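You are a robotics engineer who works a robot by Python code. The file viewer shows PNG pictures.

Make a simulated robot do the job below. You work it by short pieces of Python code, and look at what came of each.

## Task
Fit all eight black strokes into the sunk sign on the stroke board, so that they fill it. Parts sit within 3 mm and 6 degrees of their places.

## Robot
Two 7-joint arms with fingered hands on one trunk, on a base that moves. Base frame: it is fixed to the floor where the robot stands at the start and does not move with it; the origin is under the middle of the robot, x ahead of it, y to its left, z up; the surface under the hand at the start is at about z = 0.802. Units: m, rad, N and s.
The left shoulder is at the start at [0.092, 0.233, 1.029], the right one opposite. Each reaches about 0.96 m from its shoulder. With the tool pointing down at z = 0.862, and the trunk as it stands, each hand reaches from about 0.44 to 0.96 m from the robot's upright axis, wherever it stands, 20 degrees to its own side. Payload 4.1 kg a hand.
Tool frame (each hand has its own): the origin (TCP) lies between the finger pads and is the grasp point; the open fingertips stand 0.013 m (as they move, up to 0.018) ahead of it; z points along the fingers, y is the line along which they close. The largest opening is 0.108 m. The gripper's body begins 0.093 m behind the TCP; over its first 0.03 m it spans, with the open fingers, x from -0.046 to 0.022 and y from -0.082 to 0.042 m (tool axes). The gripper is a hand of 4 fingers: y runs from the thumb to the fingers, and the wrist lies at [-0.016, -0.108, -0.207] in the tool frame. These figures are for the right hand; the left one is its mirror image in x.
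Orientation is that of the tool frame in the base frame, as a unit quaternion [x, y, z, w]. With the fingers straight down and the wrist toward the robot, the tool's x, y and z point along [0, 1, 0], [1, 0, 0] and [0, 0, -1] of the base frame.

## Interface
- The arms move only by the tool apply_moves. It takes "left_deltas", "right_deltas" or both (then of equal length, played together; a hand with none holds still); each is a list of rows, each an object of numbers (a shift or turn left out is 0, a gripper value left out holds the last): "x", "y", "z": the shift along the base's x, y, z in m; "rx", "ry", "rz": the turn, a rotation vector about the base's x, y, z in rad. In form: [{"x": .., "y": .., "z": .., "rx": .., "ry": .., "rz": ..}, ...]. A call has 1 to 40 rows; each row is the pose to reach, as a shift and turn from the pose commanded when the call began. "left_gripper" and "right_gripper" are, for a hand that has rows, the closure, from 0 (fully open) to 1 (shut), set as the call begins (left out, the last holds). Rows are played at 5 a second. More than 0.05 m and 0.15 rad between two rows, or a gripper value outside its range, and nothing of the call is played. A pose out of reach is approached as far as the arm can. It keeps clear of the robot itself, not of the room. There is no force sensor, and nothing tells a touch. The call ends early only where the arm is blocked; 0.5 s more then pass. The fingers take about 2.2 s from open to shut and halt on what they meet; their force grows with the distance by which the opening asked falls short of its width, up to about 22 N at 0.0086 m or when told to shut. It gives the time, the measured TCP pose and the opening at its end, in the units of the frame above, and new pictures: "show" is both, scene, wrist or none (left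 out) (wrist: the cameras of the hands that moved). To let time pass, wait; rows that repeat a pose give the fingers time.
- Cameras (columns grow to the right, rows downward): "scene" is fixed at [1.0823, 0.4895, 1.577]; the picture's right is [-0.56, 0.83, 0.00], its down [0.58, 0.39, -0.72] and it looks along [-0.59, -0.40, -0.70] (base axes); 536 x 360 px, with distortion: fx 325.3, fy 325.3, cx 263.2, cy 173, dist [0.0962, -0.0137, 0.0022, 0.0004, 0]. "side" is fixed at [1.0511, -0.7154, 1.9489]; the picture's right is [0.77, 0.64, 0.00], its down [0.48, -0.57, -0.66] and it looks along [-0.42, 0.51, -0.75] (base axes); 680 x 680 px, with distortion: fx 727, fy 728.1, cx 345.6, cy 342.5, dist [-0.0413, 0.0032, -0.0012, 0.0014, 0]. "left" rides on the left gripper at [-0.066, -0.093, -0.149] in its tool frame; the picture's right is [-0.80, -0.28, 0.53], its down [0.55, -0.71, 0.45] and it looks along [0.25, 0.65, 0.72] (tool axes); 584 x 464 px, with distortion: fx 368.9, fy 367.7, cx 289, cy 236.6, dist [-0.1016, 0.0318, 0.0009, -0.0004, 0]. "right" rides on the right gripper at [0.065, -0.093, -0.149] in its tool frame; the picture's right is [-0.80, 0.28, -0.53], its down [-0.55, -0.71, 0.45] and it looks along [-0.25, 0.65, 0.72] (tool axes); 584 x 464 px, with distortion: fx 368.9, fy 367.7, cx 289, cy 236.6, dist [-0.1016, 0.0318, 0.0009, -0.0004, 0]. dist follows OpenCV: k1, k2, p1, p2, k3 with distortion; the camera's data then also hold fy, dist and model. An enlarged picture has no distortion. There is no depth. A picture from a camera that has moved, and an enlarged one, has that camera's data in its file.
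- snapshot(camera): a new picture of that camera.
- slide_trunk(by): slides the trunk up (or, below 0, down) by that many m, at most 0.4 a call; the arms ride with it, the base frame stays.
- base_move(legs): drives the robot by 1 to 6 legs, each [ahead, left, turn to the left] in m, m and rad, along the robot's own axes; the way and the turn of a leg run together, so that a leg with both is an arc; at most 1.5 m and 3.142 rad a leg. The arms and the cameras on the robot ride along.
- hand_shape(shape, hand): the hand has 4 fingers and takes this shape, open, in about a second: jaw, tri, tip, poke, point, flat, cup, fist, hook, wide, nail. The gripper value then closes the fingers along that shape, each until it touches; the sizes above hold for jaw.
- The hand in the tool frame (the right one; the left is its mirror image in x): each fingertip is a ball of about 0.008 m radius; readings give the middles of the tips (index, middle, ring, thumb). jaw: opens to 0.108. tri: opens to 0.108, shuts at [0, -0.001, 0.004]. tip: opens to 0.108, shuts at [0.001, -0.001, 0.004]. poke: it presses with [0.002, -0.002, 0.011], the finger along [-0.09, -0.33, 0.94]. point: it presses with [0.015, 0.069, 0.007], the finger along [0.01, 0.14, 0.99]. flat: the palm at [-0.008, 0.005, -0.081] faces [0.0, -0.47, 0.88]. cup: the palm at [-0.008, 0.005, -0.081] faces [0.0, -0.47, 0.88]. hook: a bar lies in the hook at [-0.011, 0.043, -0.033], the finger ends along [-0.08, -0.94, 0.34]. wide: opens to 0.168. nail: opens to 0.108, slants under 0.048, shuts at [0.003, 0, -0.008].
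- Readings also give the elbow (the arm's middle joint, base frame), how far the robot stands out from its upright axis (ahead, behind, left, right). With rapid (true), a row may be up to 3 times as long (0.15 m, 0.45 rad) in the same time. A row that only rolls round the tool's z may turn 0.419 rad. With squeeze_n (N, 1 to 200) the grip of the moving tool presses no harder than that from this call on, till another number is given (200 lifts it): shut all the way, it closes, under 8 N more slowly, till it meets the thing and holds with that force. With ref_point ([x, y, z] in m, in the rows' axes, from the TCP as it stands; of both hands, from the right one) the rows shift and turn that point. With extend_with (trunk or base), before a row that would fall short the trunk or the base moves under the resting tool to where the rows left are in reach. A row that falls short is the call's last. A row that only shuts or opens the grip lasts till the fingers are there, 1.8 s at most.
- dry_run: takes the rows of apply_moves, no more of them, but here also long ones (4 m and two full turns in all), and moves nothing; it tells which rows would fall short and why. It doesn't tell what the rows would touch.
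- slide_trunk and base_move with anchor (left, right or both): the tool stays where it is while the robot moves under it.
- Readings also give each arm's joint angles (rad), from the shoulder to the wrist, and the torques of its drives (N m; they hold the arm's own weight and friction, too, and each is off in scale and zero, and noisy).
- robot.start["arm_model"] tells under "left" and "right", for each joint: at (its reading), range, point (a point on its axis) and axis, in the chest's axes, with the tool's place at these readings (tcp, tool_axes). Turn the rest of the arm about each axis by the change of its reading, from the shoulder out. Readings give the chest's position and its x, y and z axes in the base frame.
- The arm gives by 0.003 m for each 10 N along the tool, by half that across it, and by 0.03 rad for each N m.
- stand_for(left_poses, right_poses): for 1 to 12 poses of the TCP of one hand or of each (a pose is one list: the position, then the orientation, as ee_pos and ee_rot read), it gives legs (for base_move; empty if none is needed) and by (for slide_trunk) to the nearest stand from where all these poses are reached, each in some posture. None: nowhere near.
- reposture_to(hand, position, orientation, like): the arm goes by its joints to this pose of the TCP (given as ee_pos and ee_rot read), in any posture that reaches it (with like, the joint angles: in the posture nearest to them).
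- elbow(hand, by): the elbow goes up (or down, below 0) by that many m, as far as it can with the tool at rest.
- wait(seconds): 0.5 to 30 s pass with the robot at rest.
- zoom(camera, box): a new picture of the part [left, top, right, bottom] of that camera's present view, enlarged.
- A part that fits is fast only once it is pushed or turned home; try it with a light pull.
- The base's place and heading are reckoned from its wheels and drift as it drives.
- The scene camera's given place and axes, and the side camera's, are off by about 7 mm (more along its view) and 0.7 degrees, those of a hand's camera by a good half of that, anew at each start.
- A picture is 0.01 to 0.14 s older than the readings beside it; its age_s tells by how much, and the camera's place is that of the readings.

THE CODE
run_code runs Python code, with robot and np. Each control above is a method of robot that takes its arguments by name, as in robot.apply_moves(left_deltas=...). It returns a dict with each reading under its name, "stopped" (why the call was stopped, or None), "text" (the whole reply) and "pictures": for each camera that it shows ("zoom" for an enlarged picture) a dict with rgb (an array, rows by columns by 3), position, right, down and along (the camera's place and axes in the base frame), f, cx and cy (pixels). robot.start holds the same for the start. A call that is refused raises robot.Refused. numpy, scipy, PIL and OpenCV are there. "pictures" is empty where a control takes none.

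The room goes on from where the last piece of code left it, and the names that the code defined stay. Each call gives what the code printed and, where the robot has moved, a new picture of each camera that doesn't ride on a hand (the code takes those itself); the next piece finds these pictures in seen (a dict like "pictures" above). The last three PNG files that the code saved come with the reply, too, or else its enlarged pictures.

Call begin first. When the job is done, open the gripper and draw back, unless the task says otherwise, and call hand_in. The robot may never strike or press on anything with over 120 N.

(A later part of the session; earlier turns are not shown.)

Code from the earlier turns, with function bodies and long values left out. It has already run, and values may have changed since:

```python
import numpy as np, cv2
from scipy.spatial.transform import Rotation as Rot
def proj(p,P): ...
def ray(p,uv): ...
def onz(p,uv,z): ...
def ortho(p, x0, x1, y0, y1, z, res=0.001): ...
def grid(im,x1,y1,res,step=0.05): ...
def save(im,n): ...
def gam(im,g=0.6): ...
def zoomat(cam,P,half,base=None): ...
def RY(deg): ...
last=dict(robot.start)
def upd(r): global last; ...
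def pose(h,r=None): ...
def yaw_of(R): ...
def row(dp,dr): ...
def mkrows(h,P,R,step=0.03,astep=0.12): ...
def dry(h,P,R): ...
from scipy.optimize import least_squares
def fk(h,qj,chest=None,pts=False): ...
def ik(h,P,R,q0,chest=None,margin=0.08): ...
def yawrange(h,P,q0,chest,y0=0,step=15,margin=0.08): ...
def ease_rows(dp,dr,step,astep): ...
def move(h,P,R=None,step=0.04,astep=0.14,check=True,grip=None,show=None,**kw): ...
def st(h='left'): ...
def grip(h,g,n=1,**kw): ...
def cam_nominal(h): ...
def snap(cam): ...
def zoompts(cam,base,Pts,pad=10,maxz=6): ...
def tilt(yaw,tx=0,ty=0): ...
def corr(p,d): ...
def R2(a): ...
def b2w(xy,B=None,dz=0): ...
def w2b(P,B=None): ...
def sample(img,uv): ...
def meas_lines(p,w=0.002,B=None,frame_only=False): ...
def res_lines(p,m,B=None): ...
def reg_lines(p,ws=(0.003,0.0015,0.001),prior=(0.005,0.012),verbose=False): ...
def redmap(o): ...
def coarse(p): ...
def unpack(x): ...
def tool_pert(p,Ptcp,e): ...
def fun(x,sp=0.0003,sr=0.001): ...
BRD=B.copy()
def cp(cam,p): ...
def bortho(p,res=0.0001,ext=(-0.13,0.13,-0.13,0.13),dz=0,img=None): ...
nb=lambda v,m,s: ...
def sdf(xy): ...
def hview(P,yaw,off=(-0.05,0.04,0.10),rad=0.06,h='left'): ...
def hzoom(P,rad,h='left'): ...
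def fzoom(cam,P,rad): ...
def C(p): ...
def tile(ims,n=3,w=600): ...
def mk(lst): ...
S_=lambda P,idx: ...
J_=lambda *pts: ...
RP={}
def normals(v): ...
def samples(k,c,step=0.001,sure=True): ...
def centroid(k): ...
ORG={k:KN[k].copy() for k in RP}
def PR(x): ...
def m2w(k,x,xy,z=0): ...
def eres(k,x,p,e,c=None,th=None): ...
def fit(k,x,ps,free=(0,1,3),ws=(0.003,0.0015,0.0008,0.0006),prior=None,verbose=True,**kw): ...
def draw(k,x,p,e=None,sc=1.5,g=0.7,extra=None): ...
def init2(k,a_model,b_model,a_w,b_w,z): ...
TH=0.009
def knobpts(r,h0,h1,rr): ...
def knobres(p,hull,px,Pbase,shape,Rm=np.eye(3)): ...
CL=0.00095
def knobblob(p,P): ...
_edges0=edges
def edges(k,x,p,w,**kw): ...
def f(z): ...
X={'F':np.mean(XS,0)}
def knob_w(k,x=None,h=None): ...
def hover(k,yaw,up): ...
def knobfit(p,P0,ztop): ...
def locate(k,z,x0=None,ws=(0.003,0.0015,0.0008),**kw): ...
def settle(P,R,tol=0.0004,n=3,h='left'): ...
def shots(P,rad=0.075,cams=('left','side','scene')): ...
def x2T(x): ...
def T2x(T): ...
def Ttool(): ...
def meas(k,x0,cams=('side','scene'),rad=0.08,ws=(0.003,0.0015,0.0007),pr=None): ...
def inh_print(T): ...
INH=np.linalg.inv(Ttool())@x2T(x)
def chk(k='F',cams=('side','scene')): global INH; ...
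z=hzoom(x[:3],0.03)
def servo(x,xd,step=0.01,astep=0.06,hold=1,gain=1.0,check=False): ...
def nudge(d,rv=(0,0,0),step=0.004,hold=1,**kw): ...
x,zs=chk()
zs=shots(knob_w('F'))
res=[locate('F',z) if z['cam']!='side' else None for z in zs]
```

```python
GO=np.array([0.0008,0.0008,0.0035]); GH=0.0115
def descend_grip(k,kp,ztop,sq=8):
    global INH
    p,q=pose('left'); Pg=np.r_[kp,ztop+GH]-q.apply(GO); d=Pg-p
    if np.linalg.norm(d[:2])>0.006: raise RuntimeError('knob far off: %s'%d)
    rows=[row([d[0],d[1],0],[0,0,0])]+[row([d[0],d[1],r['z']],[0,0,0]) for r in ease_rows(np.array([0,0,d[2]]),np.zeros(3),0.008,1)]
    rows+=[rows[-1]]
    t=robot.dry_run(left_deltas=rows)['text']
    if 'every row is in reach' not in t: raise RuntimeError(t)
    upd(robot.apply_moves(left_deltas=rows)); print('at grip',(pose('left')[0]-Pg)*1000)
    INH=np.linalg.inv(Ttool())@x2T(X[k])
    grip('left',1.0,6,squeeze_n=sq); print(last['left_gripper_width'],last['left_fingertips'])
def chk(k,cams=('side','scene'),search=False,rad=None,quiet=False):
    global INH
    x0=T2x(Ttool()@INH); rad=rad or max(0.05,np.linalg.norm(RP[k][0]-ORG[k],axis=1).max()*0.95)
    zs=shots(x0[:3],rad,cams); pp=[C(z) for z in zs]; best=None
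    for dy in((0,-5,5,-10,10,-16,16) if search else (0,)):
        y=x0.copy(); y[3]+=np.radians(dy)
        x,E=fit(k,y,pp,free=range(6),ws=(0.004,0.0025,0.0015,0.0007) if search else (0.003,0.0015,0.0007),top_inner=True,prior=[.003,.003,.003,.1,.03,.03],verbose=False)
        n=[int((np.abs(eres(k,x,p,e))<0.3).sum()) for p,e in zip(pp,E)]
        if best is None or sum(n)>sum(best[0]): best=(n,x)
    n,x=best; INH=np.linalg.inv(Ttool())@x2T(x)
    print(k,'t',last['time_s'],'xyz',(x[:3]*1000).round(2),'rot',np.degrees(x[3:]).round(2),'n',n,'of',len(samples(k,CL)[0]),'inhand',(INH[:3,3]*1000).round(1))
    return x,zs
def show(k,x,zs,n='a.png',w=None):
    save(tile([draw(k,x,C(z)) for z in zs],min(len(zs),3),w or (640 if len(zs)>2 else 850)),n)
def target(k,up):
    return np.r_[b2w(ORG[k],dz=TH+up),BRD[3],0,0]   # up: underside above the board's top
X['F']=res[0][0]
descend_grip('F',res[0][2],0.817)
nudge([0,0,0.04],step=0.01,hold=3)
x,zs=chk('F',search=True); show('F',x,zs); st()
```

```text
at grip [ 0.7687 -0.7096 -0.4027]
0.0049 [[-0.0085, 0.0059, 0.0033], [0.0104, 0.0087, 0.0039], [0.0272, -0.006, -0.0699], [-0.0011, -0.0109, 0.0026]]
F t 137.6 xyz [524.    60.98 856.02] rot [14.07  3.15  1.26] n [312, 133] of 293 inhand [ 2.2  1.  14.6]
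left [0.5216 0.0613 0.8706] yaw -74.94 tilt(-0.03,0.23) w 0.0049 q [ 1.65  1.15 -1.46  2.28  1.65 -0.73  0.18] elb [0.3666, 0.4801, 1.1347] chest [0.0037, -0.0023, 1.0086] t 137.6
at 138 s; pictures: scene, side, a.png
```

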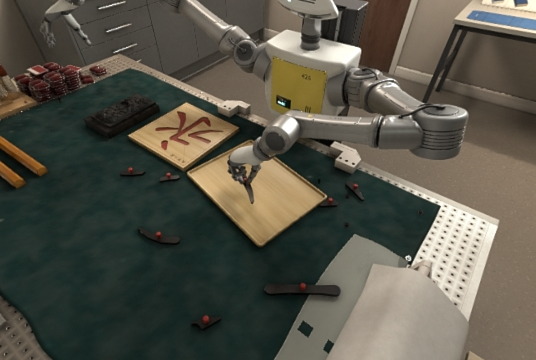

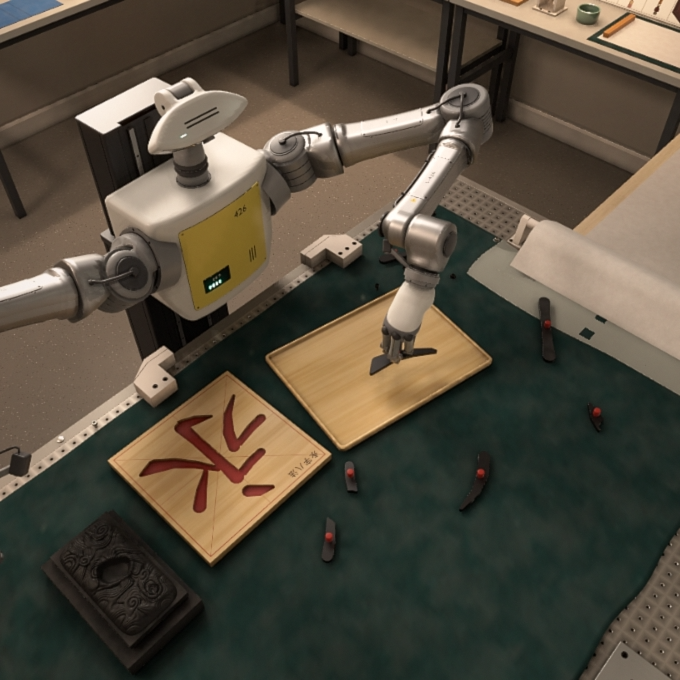

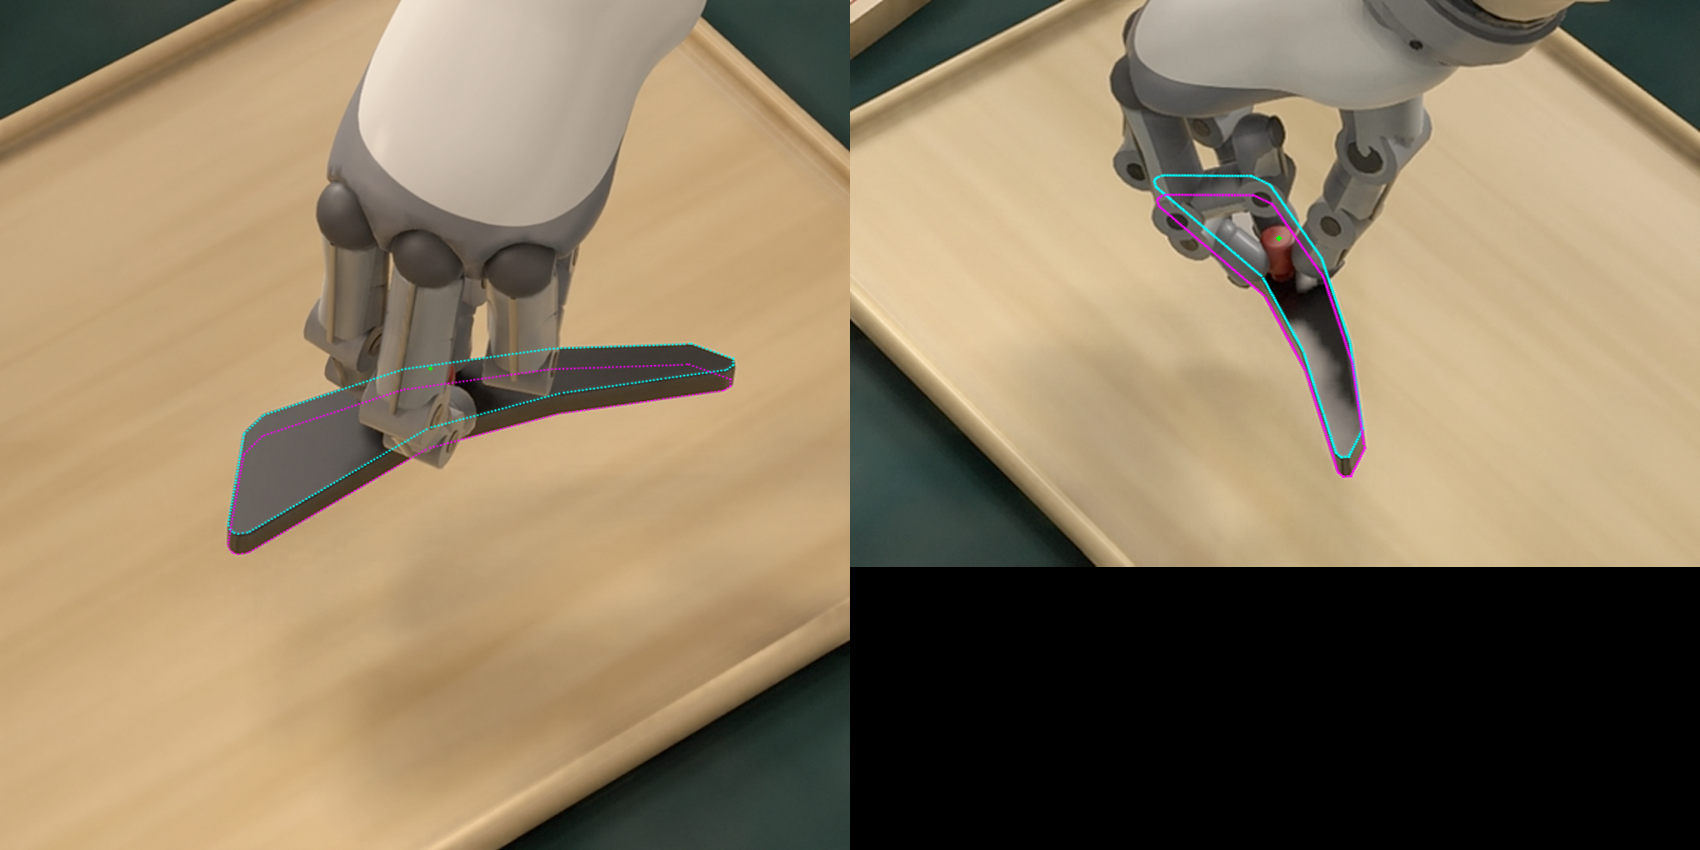

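```python
def boardcheck(z,w=0.0015):
    p=C(z); m=meas_lines(p,w)
    if len(m)<10: print('   board: only',len(m),'line points in',z['cam']); return None
    s=least_squares(lambda d:np.r_[res_lines(p,m,BRD+[d[0],d[1],0,d[2],0]),d*[30,30,10]],np.zeros(3),loss='cauchy',f_scale=0.15,x_scale=1e-3)
    print('   board in',z['cam'],len(m),'shift mm',(s.x[:2]*1000).round(2),'deg %.3f'%np.degrees(s.x[2]),'mad %.2f'%np.median(np.abs(s.fun))); return s.x
servo(x,target('F',0.03),step=0.03,astep=0.1,check=True); st()
x,zs=chk('F'); 
servo(x,target('F',0.012)); x,zs=chk('F'); print('target',target('F',0.012)*1000)
[boardcheck(z) for z in zs]
zs.append(hzoom(x[:3],0.08)); boardcheck(zs[-1],0.003); show('F',x,zs); st()
```

```text
left [ 0.3543 -0.3749  0.8723] yaw -91.60 tilt(0.30,-3.10) w 0.0058 q [ 1.89  0.07 -1.39  1.76  1.33 -0.74  0.66] elb [0.436, 0.0803, 1.1146] chest [0.0029, -0.0026, 1.0099] t 143.1
F t 143.1 xyz [ 354.87 -377.18  857.77] rot [-3.59  0.27  1.  ] n [289, 196] of 293 inhand [ 0.5  1.5 14.6]
F t 144.4 xyz [ 355.88 -377.57  840.31] rot [-3.01  0.14  0.09] n [291, 179] of 293 inhand [ 1.4  1.2 15.4]
target [ 356.0895 -377.5116  839.4096  -49.3669    0.        0.    ]
   board in side 120 shift mm [0.06 0.01] deg -0.001 mad 0.01
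   board in scene 213 shift mm [-0.05 -0.2 ] deg -0.006 mad 0.05
   board in left 54 shift mm [ 1.53 -0.41] deg -0.248 mad 0.08
left [ 0.3541 -0.3755  0.8556] yaw -91.15 tilt(1.46,-3.11) w 0.0057 q [ 1.86  0.05 -1.42  1.76  1.25 -0.74  0.71] elb [0.4366, 0.0792, 1.1052] chest [0.0029, -0.0026, 1.0099] t 144.4
at 144 s; pictures: scene, side, a.png
```

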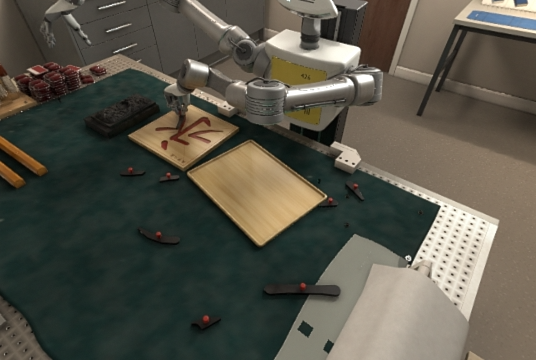

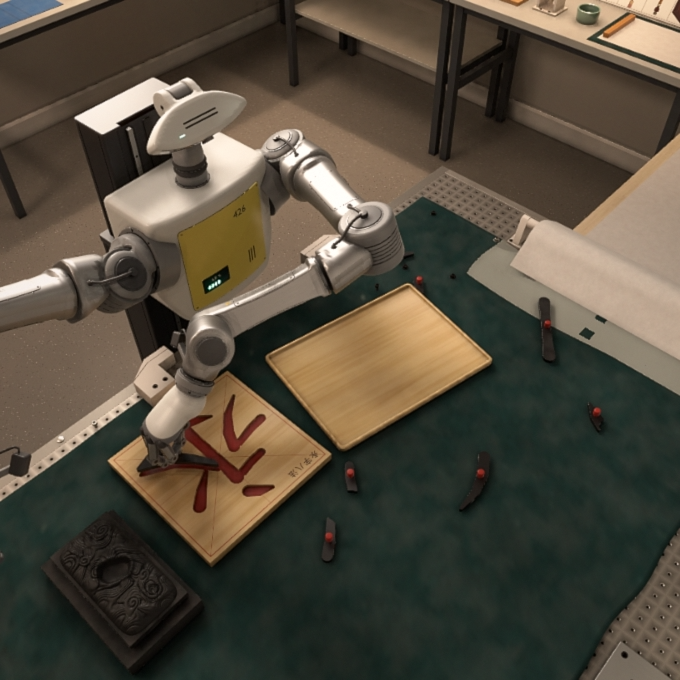

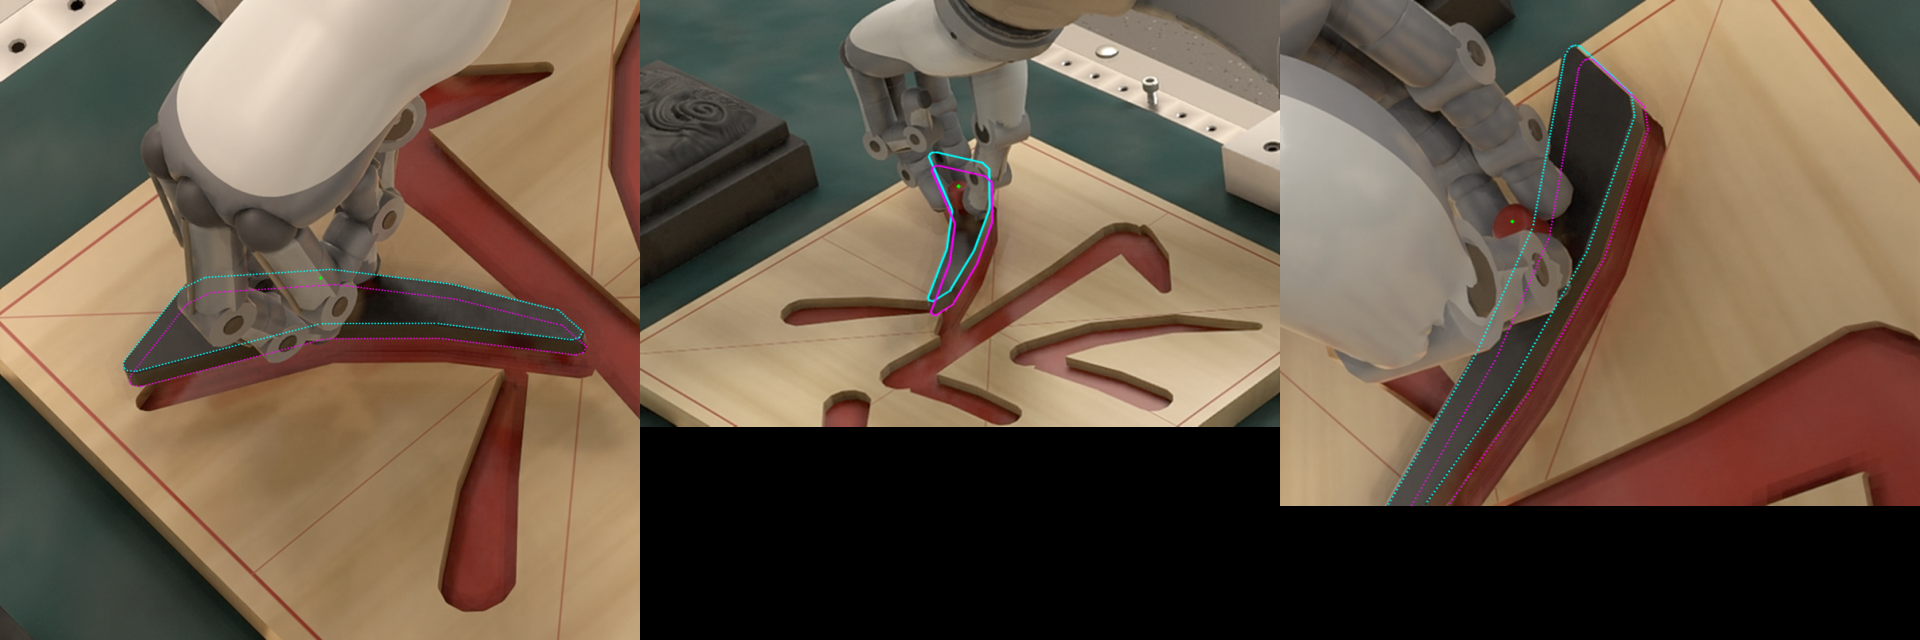

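```python
def err(k,x):
    t=target(k,0); Ps,_=samples(k,CL); Wp=m2w(k,x,Ps,-TH); c=sdf(w2b(Wp)); h=(Wp[:,2]-BRD[2])*1000
    d=(x[:3]-t[:3])*1000; a=np.degrees((x[3]-t[3]+np.pi)%(2*np.pi)-np.pi)
    print('   err xy',d[:2].round(2),'yaw %.2f'%a,'underside h %.2f (%.2f..%.2f)'%(d[2],h.min(),h.max()),'min clearance %.2f'%np.percentile(c,1))
    return np.percentile(c,1),d[2],h.min(),h.max()
def align(k,x,up=0.002,n=5,cmin=0.45,cams=('side','scene')):
    for i in range(n):
        servo(x,target(k,up),step=0.004,gain=1.0 if i==0 else 0.85); x,zs=chk(k,cams); c,h,h0,h1=err(k,x)
        if c>cmin and abs(h-up*1000)<0.9 and h1-h0<1.6: return x,zs,True
    return x,zs,False
x,zs,ok=align('F',x)
if ok:
    nudge([0,0,-0.0055],step=0.003); x,zs=chk('F'); err('F',x)
show('F',x,zs)
```

```text
F t 146.1 xyz [ 357.21 -376.79  829.17] rot [-1.14 -0.29 -0.67] n [296, 144] of 293 inhand [ 1.4  1.7 15.4]
   err xy [1.12 0.72] yaw 1.69 underside h 1.76 (1.39..2.32) min clearance -1.41
F t 147.0 xyz [ 355.68 -378.39  829.78] rot [-2.22 -0.63 -0.31] n [296, 163] of 293 inhand [ 1.5  1.5 14. ]
   err xy [-0.41 -0.88] yaw 0.61 underside h 2.37 (2.13..2.82) min clearance -0.12
F t 147.9 xyz [ 355.57 -377.26  829.35] rot [-3.76  0.25  0.36] n [289, 170] of 293 inhand [ 0.8  1.6 13.9]
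   err xy [-0.52  0.25] yaw -0.93 underside h 1.94 (1.69..2.12) min clearance -0.19
F t 148.8 xyz [ 355.5  -377.33  828.33] rot [-3.5   1.62 -0.3 ] n [278, 108] of 293 inhand [ 0.2  1.6 14.9]
   err xy [-0.59  0.18] yaw -0.67 underside h 0.92 (-0.82..2.54) min clearance -0.08
F t 149.7 xyz [ 355.83 -377.32  830.69] rot [-2.27 -0.69  0.62] n [299, 160] of 293 inhand [ 1.4  1.  14.7]
   err xy [-0.26  0.19] yaw 0.56 underside h 3.28 (1.98..4.32) min clearance 0.03
at 150 s; pictures: scene, side, a.png
```

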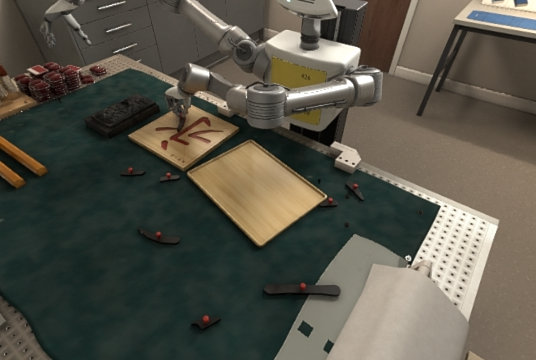

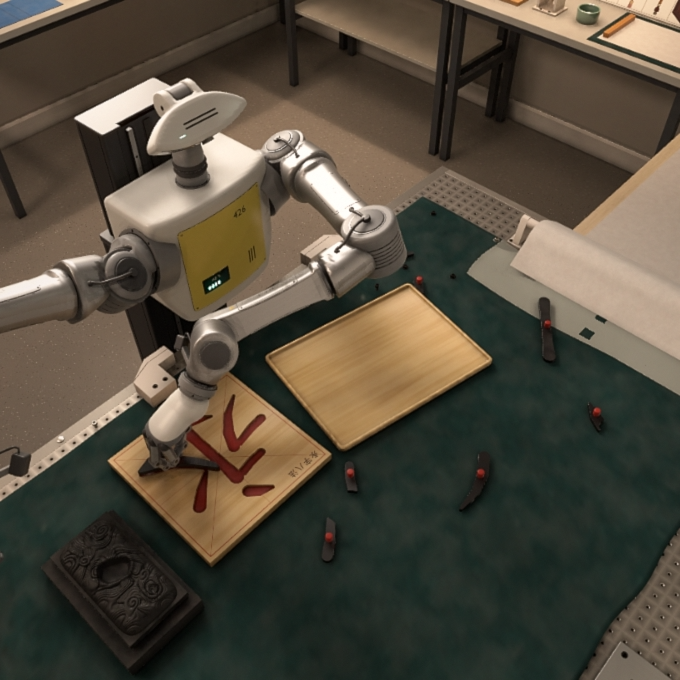

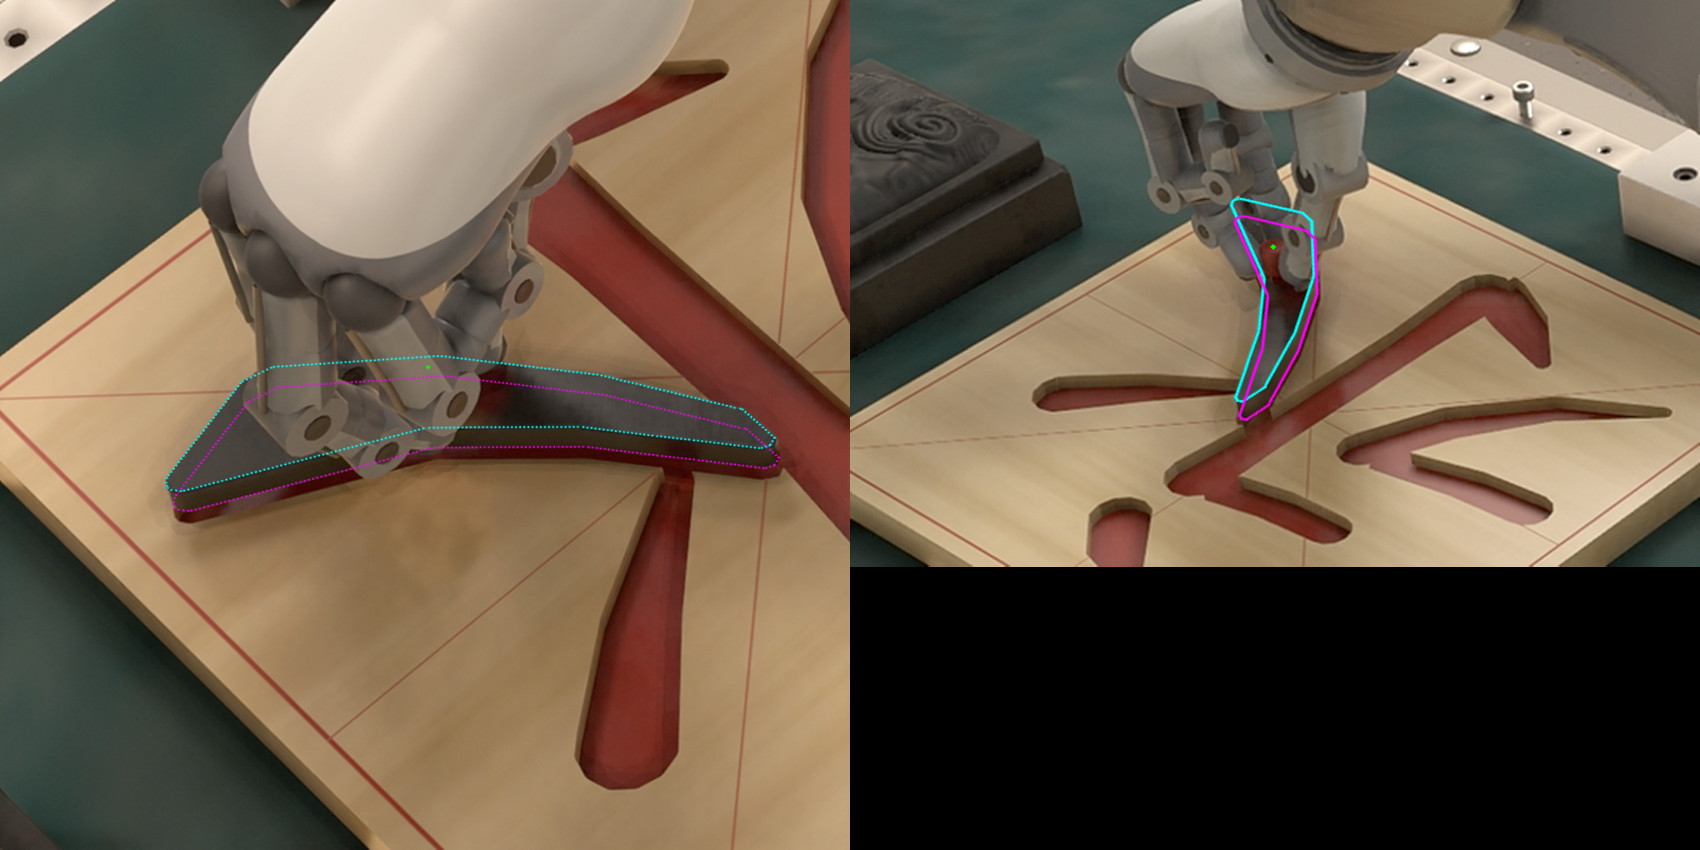

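```python
def step_to(k,x,up,g=0.6,cams=('side','scene'),gt=0.4):
    t=target(k,up); xd=x.copy(); xd[:2]+=max(g,0.8)*(t[:2]-x[:2]); xd[2]=t[2]; xd[3]+=g*((t[3]-x[3]+np.pi)%(2*np.pi)-np.pi); xd[4:]*=(1-gt)
    servo(x,xd,step=0.004); x,zs=chk(k,cams); return x,zs,err(k,x)
x,zs,e=step_to('F',x,0.001)
x,zs,e=step_to('F',x,-0.001)
if e[1]<0.3:
    x,zs,e=step_to('F',x,-0.003)
show('F',x,zs)
```

```text
F t 150.6 xyz [ 357.52 -377.5   828.03] rot [-0.47 -0.72 -0.83] n [295, 141] of 293 inhand [ 1.9  0.5 15.1]
   err xy [1.43 0.01] yaw 2.36 underside h 0.62 (0.29..1.00) min clearance -2.78
F t 151.5 xyz [ 355.43 -377.46  825.28] rot [-2.35 -0.21 -1.74] n [280, 125] of 293 inhand [ 0.2  1.5 14.9]
   err xy [-0.66  0.05] yaw 0.48 underside h -2.12 (-3.31..-0.21) min clearance 0.13
F t 152.4 xyz [ 355.45 -377.56  824.79] rot [-3.32  1.54  0.69] n [272, 150] of 293 inhand [ 0.6  1.9 15.5]
   err xy [-0.64 -0.05] yaw -0.49 underside h -2.62 (-3.71..-2.02) min clearance -0.06
at 152 s; pictures: scene, side, a.png
```

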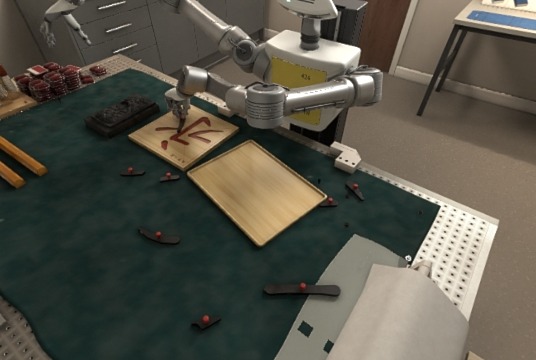

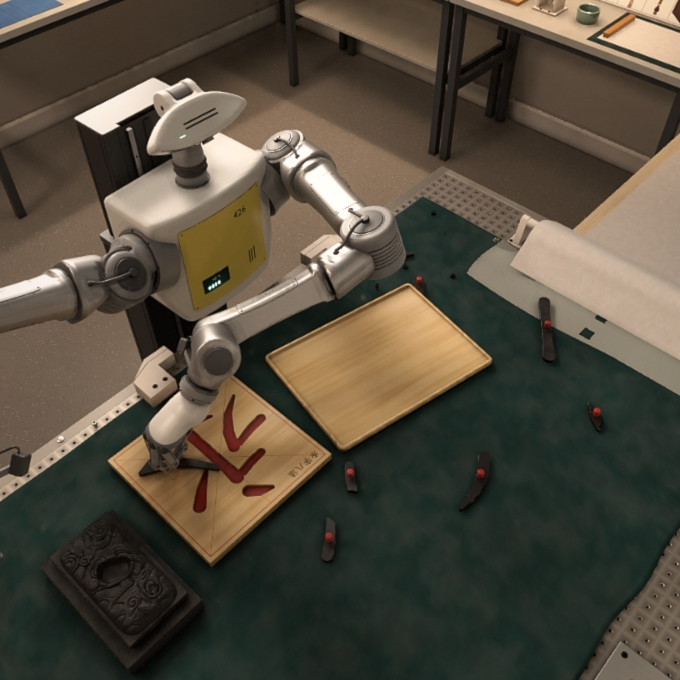

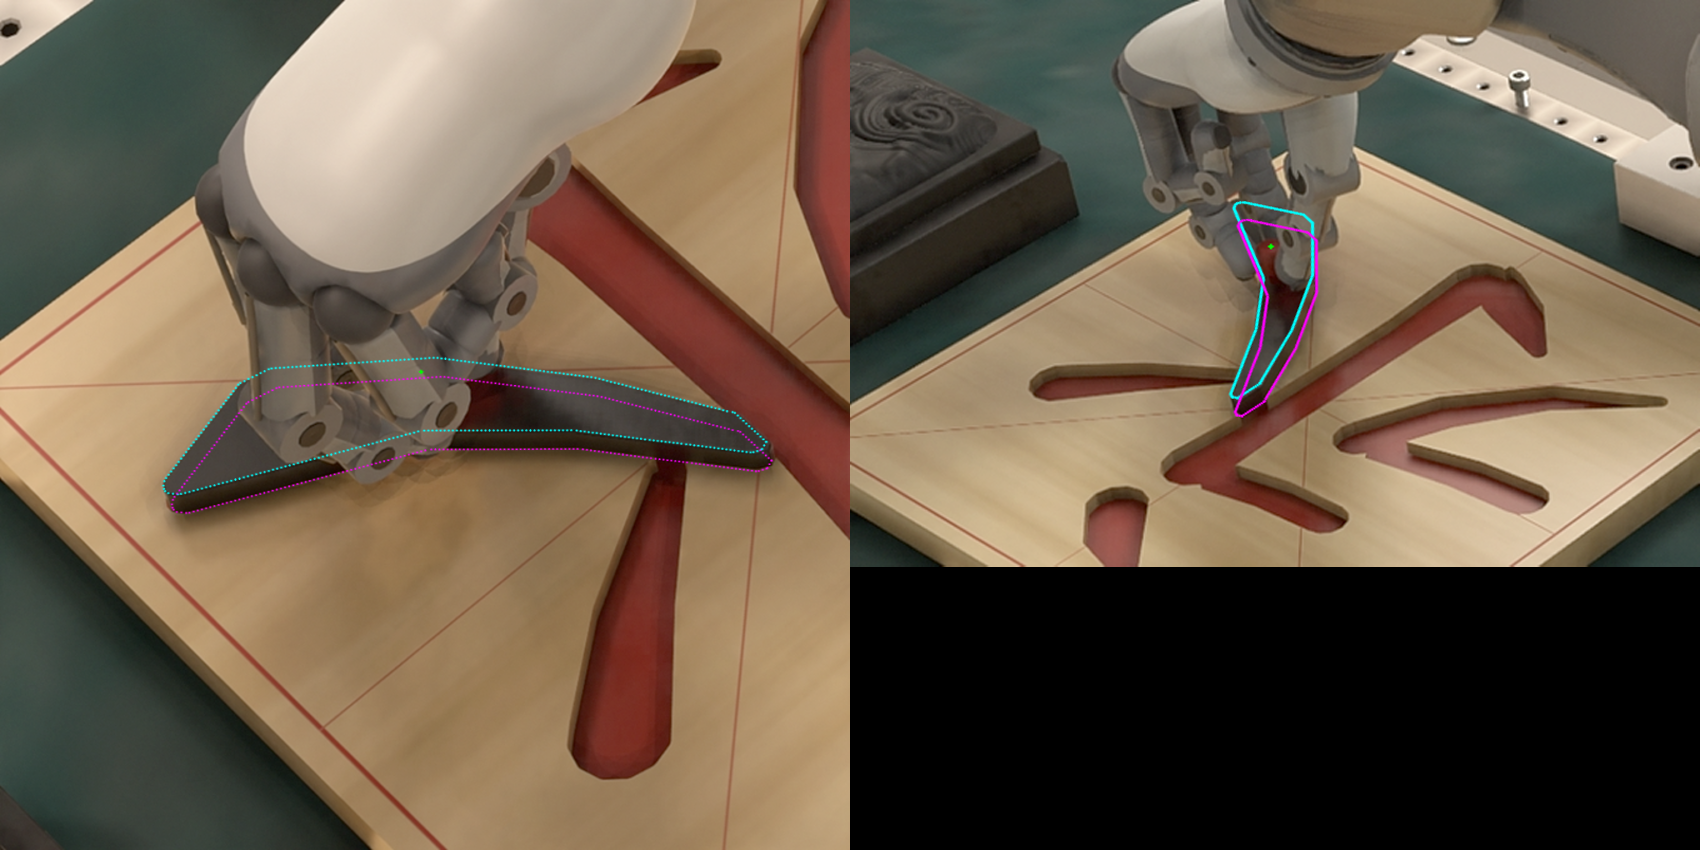

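```python
def edges(k,x,p,w,**kw):
    e=_edges0(k,x,p,w,**kw)
    if len(e)==0: return e
    Nw=np.c_[e[:,2:4],np.zeros(len(e))]@PR(x).T; fac=-(e[:,7:10]*Nw).sum(1)
    e2=e.copy(); e2[:,4]=-1-e[:,4]
    sw=(fac>0)&(np.abs(eres(k,x,p,e2))<np.abs(eres(k,x,p,e)))
    e[sw]=e2[sw]
    if np.abs(w2b(x[:3])).max()<0.14:
        zb=m2w(k,x,e[:,:2],-TH)[:,2]
        e=e[~((e[:,4]<0)&(zb<BRD[2]-0.0007))]
    return e
x,zs,e=step_to('F',x,-0.0055)
def release(g=0.80,up=0.04):
    grip('left',g,4); nudge([0,0,up],step=0.008)
release()
move('left',pose('left')[0]+[0.03,0.12,0.04],RY(-80))
def seat(k,cams=('side','scene')):
    t=target(k,-0.006); zs=shots(t[:3],max(0.05,np.linalg.norm(RP[k][0]-ORG[k],axis=1).max()),cams)
    x,E=fit(k,t,[C(z) for z in zs],free=range(6),ws=(0.002,0.001,0.0006),top_inner=True,prior=[.003,.003,.003,.1,.03,.03]); err(k,x); return x,zs
x,zs=seat('F'); [boardcheck(z) for z in zs]
zs.append(hzoom(x[:3],0.08))
save(tile([z['rgb'] for z in zs]+[draw('F',x,C(z)) for z in zs],3,640),'a.png')
```

```text
F t 153.5 xyz [ 356.53 -377.62  822.79] rot [-2.83 -0.24  1.01] n [177, 84] of 293 inhand [ 2.1  2.2 14.6]
   err xy [ 0.44 -0.1 ] yaw 0.00 underside h -4.62 (-6.03..-3.76) min clearance 0.59
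F xyz [ 356.31 -377.21  820.99] yaw/tilt [-3.    0.26  0.07] n [266, 154] of 293 mad [0.07, 0.19]
   err xy [0.22 0.3 ] yaw -0.17 underside h -6.42 (-6.64..-6.28) min clearance 0.71
   board in side 157 shift mm [ 0.07 -0.01] deg 0.001 mad 0.01
   board in scene 228 shift mm [0.18 0.08] deg 0.010 mad 0.04
at 159 s; pictures: scene, side, a.png
```

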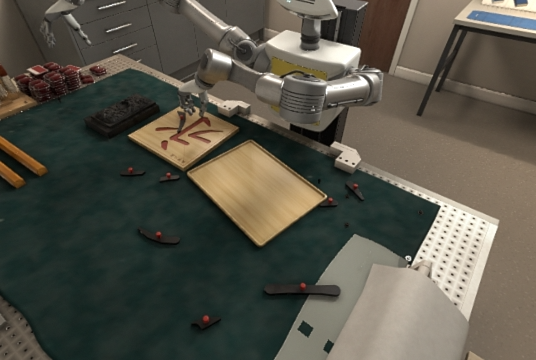

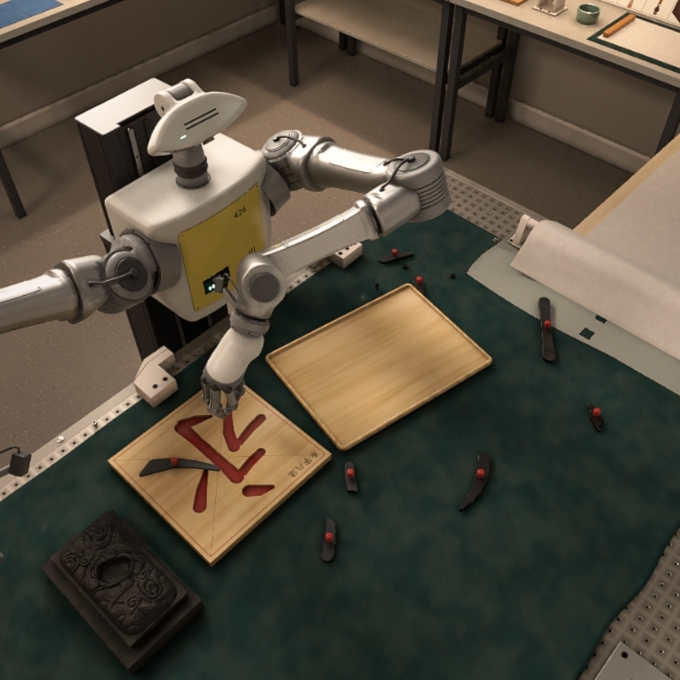

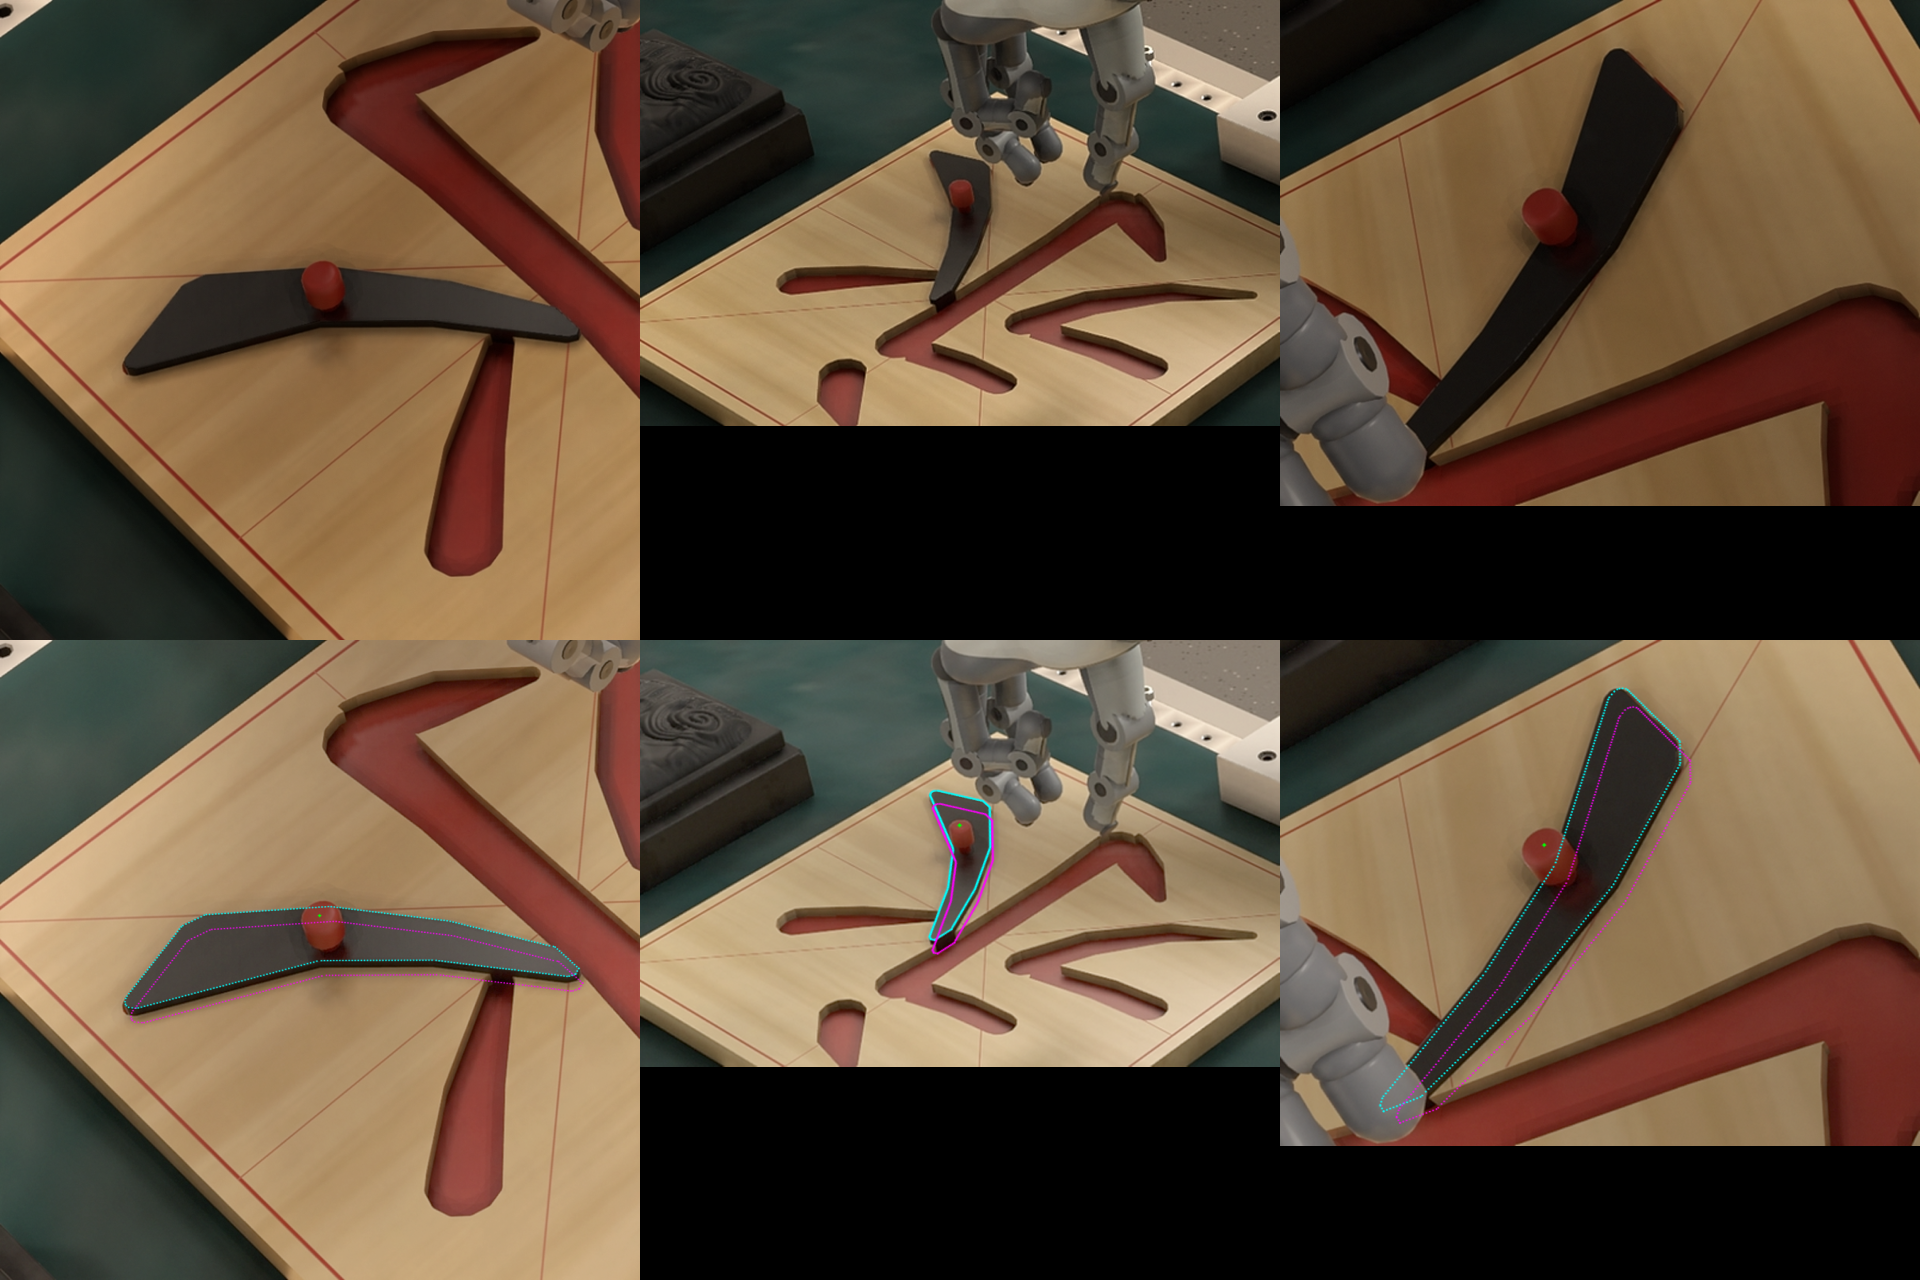

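```python
SEAT={'F':x}
guess={'A':((68,-6),(-117,-6),(0.66,0.435),(0.755,0.29)),'B':((-105,5),(-82,52),(0.915,0.205),(0.875,0.235)),'C':((12,30),(-88,113),(0.78,0.01),(0.81,-0.115)),
'D':((47,68),(54,6),(0.595,-0.165),(0.64,-0.205)),'E':((-9,121),(2,45),(0.69,-0.335),(0.645,-0.275)),'G':((85,-18),(118,26),(0.405,0.31),(0.45,0.27)),'H':((60,-99),(3,-34),(0.305,0.305),(0.345,0.37))}
ZF={}; out=[]
for k,g in guess.items():
    x0=init2(k,*g,0.811); rad=max(0.05,np.linalg.norm(RP[k][0]-ORG[k],axis=1).max()+0.015)
    ZF[k]=shots(x0[:3],rad,('side','scene'))
    for z in ZF[k]:
        p=C(z); kp,_=knobfit(p,x0[:2],0.811); cand=[]
        for dy in ([-8,0,8,172,180,188] if k=='A' else [-16,-8,0,8,16]):
            y=x0.copy(); y[:2]=kp; y[3]+=np.radians(dy)
            y,E=fit(k,y,[p],ws=(0.004,0.0025,0.0015,0.0007),top_inner=True,verbose=False,minc=7); r=eres(k,y,p,E[0])
            cand.append((int((np.abs(r)<0.25).sum()),y,E[0]))
        n,y,e=max(cand,key=lambda c:c[0])
        print(k,z['cam'],[c[0] for c in cand],'of',len(samples(k,CL)[0]),(y[:3]*1000).round(1),'yaw %.1f'%np.degrees(y[3]),'knob',((R2(-y[3])@(kp-y[:2])+ORG[k])*1000).round(1),(ORG[k]*1000).round(1))
        if z['cam']=='side': X[k]=y
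        out.append(draw(k,y,p))
save(tile(out[0::2],4,480),'a.png'); save(tile(out[1::2],3,640),'b.png')
```

```text
A side [51, 97, 67, 53, 114, 121] of 331 [698.3 364.1 811. ] yaw 304.9 knob [-25.8  -4.9] [-24.6  -5.5]
A scene [68, 213, 50, 63, 145, 66] of 331 [698.9 363.7 811. ] yaw 123.8 knob [-24.4  -4.7] [-24.6  -5.5]
B side [24, 54, 106, 106, 33] of 112 [887.4 221.7 811. ] yaw 79.6 knob [-97.   23.9] [-97.5  23.8]
B scene [50, 92, 92, 43, 30] of 112 [887.  222.4 811. ] yaw 79.4 knob [-98.  23.] [-97.5  23.8]
C side [11, 95, 140, 145, 33] of 266 [790.1 -37.3 811. ] yaw 144.0 knob [-36.5  56.8] [-37.3  58.6]
C scene [37, 61, 189, 189, 62] of 266 [790.1 -37.3 811. ] yaw 144.2 knob [-37.   57.4] [-37.3  58.6]
D side [86, 86, 86, 83, 74] of 127 [ 611.1 -185.5  811. ] yaw 38.4 knob [49.7 36.5] [49.8 35.9]
D scene [105, 105, 105, 105, 21] of 127 [ 611.3 -185.4  811. ] yaw 38.2 knob [49.4 36. ] [49.8 35.9]
E side [100, 107, 107, 106, 39] of 155 [ 662.9 -303.9  811. ] yaw -154.1 knob [-4.6 83.3] [-4.6 83.2]
E scene [129, 118, 117, 117, 25] of 155 [ 663.  -303.5  811. ] yaw -154.1 knob [-4.2 84.2] [-4.6 83.2]
G side [41, 47, 48, 37, 34] of 134 [411.  297.1 811. ] yaw -96.4 knob [98.7 -1.7] [100.5   0.5]
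G scene [50, 97, 96, 98, 28] of 134 [410.1 298.5 811. ] yaw -96.7 knob [100.7   0.1] [100.5   0.5]
H side [28, 82, 80, 48, 28] of 178 [310.2 337.8 811. ] yaw -74.7 knob [ 33.7 -71.2] [ 33.9 -70.8]
H scene [26, 100, 101, 26, 26] of 178 [310.6 337.8 811. ] yaw -74.3 knob [ 34.4 -71.2] [ 33.9 -70.8]
at 159 s; pictures: a.png, b.png
```

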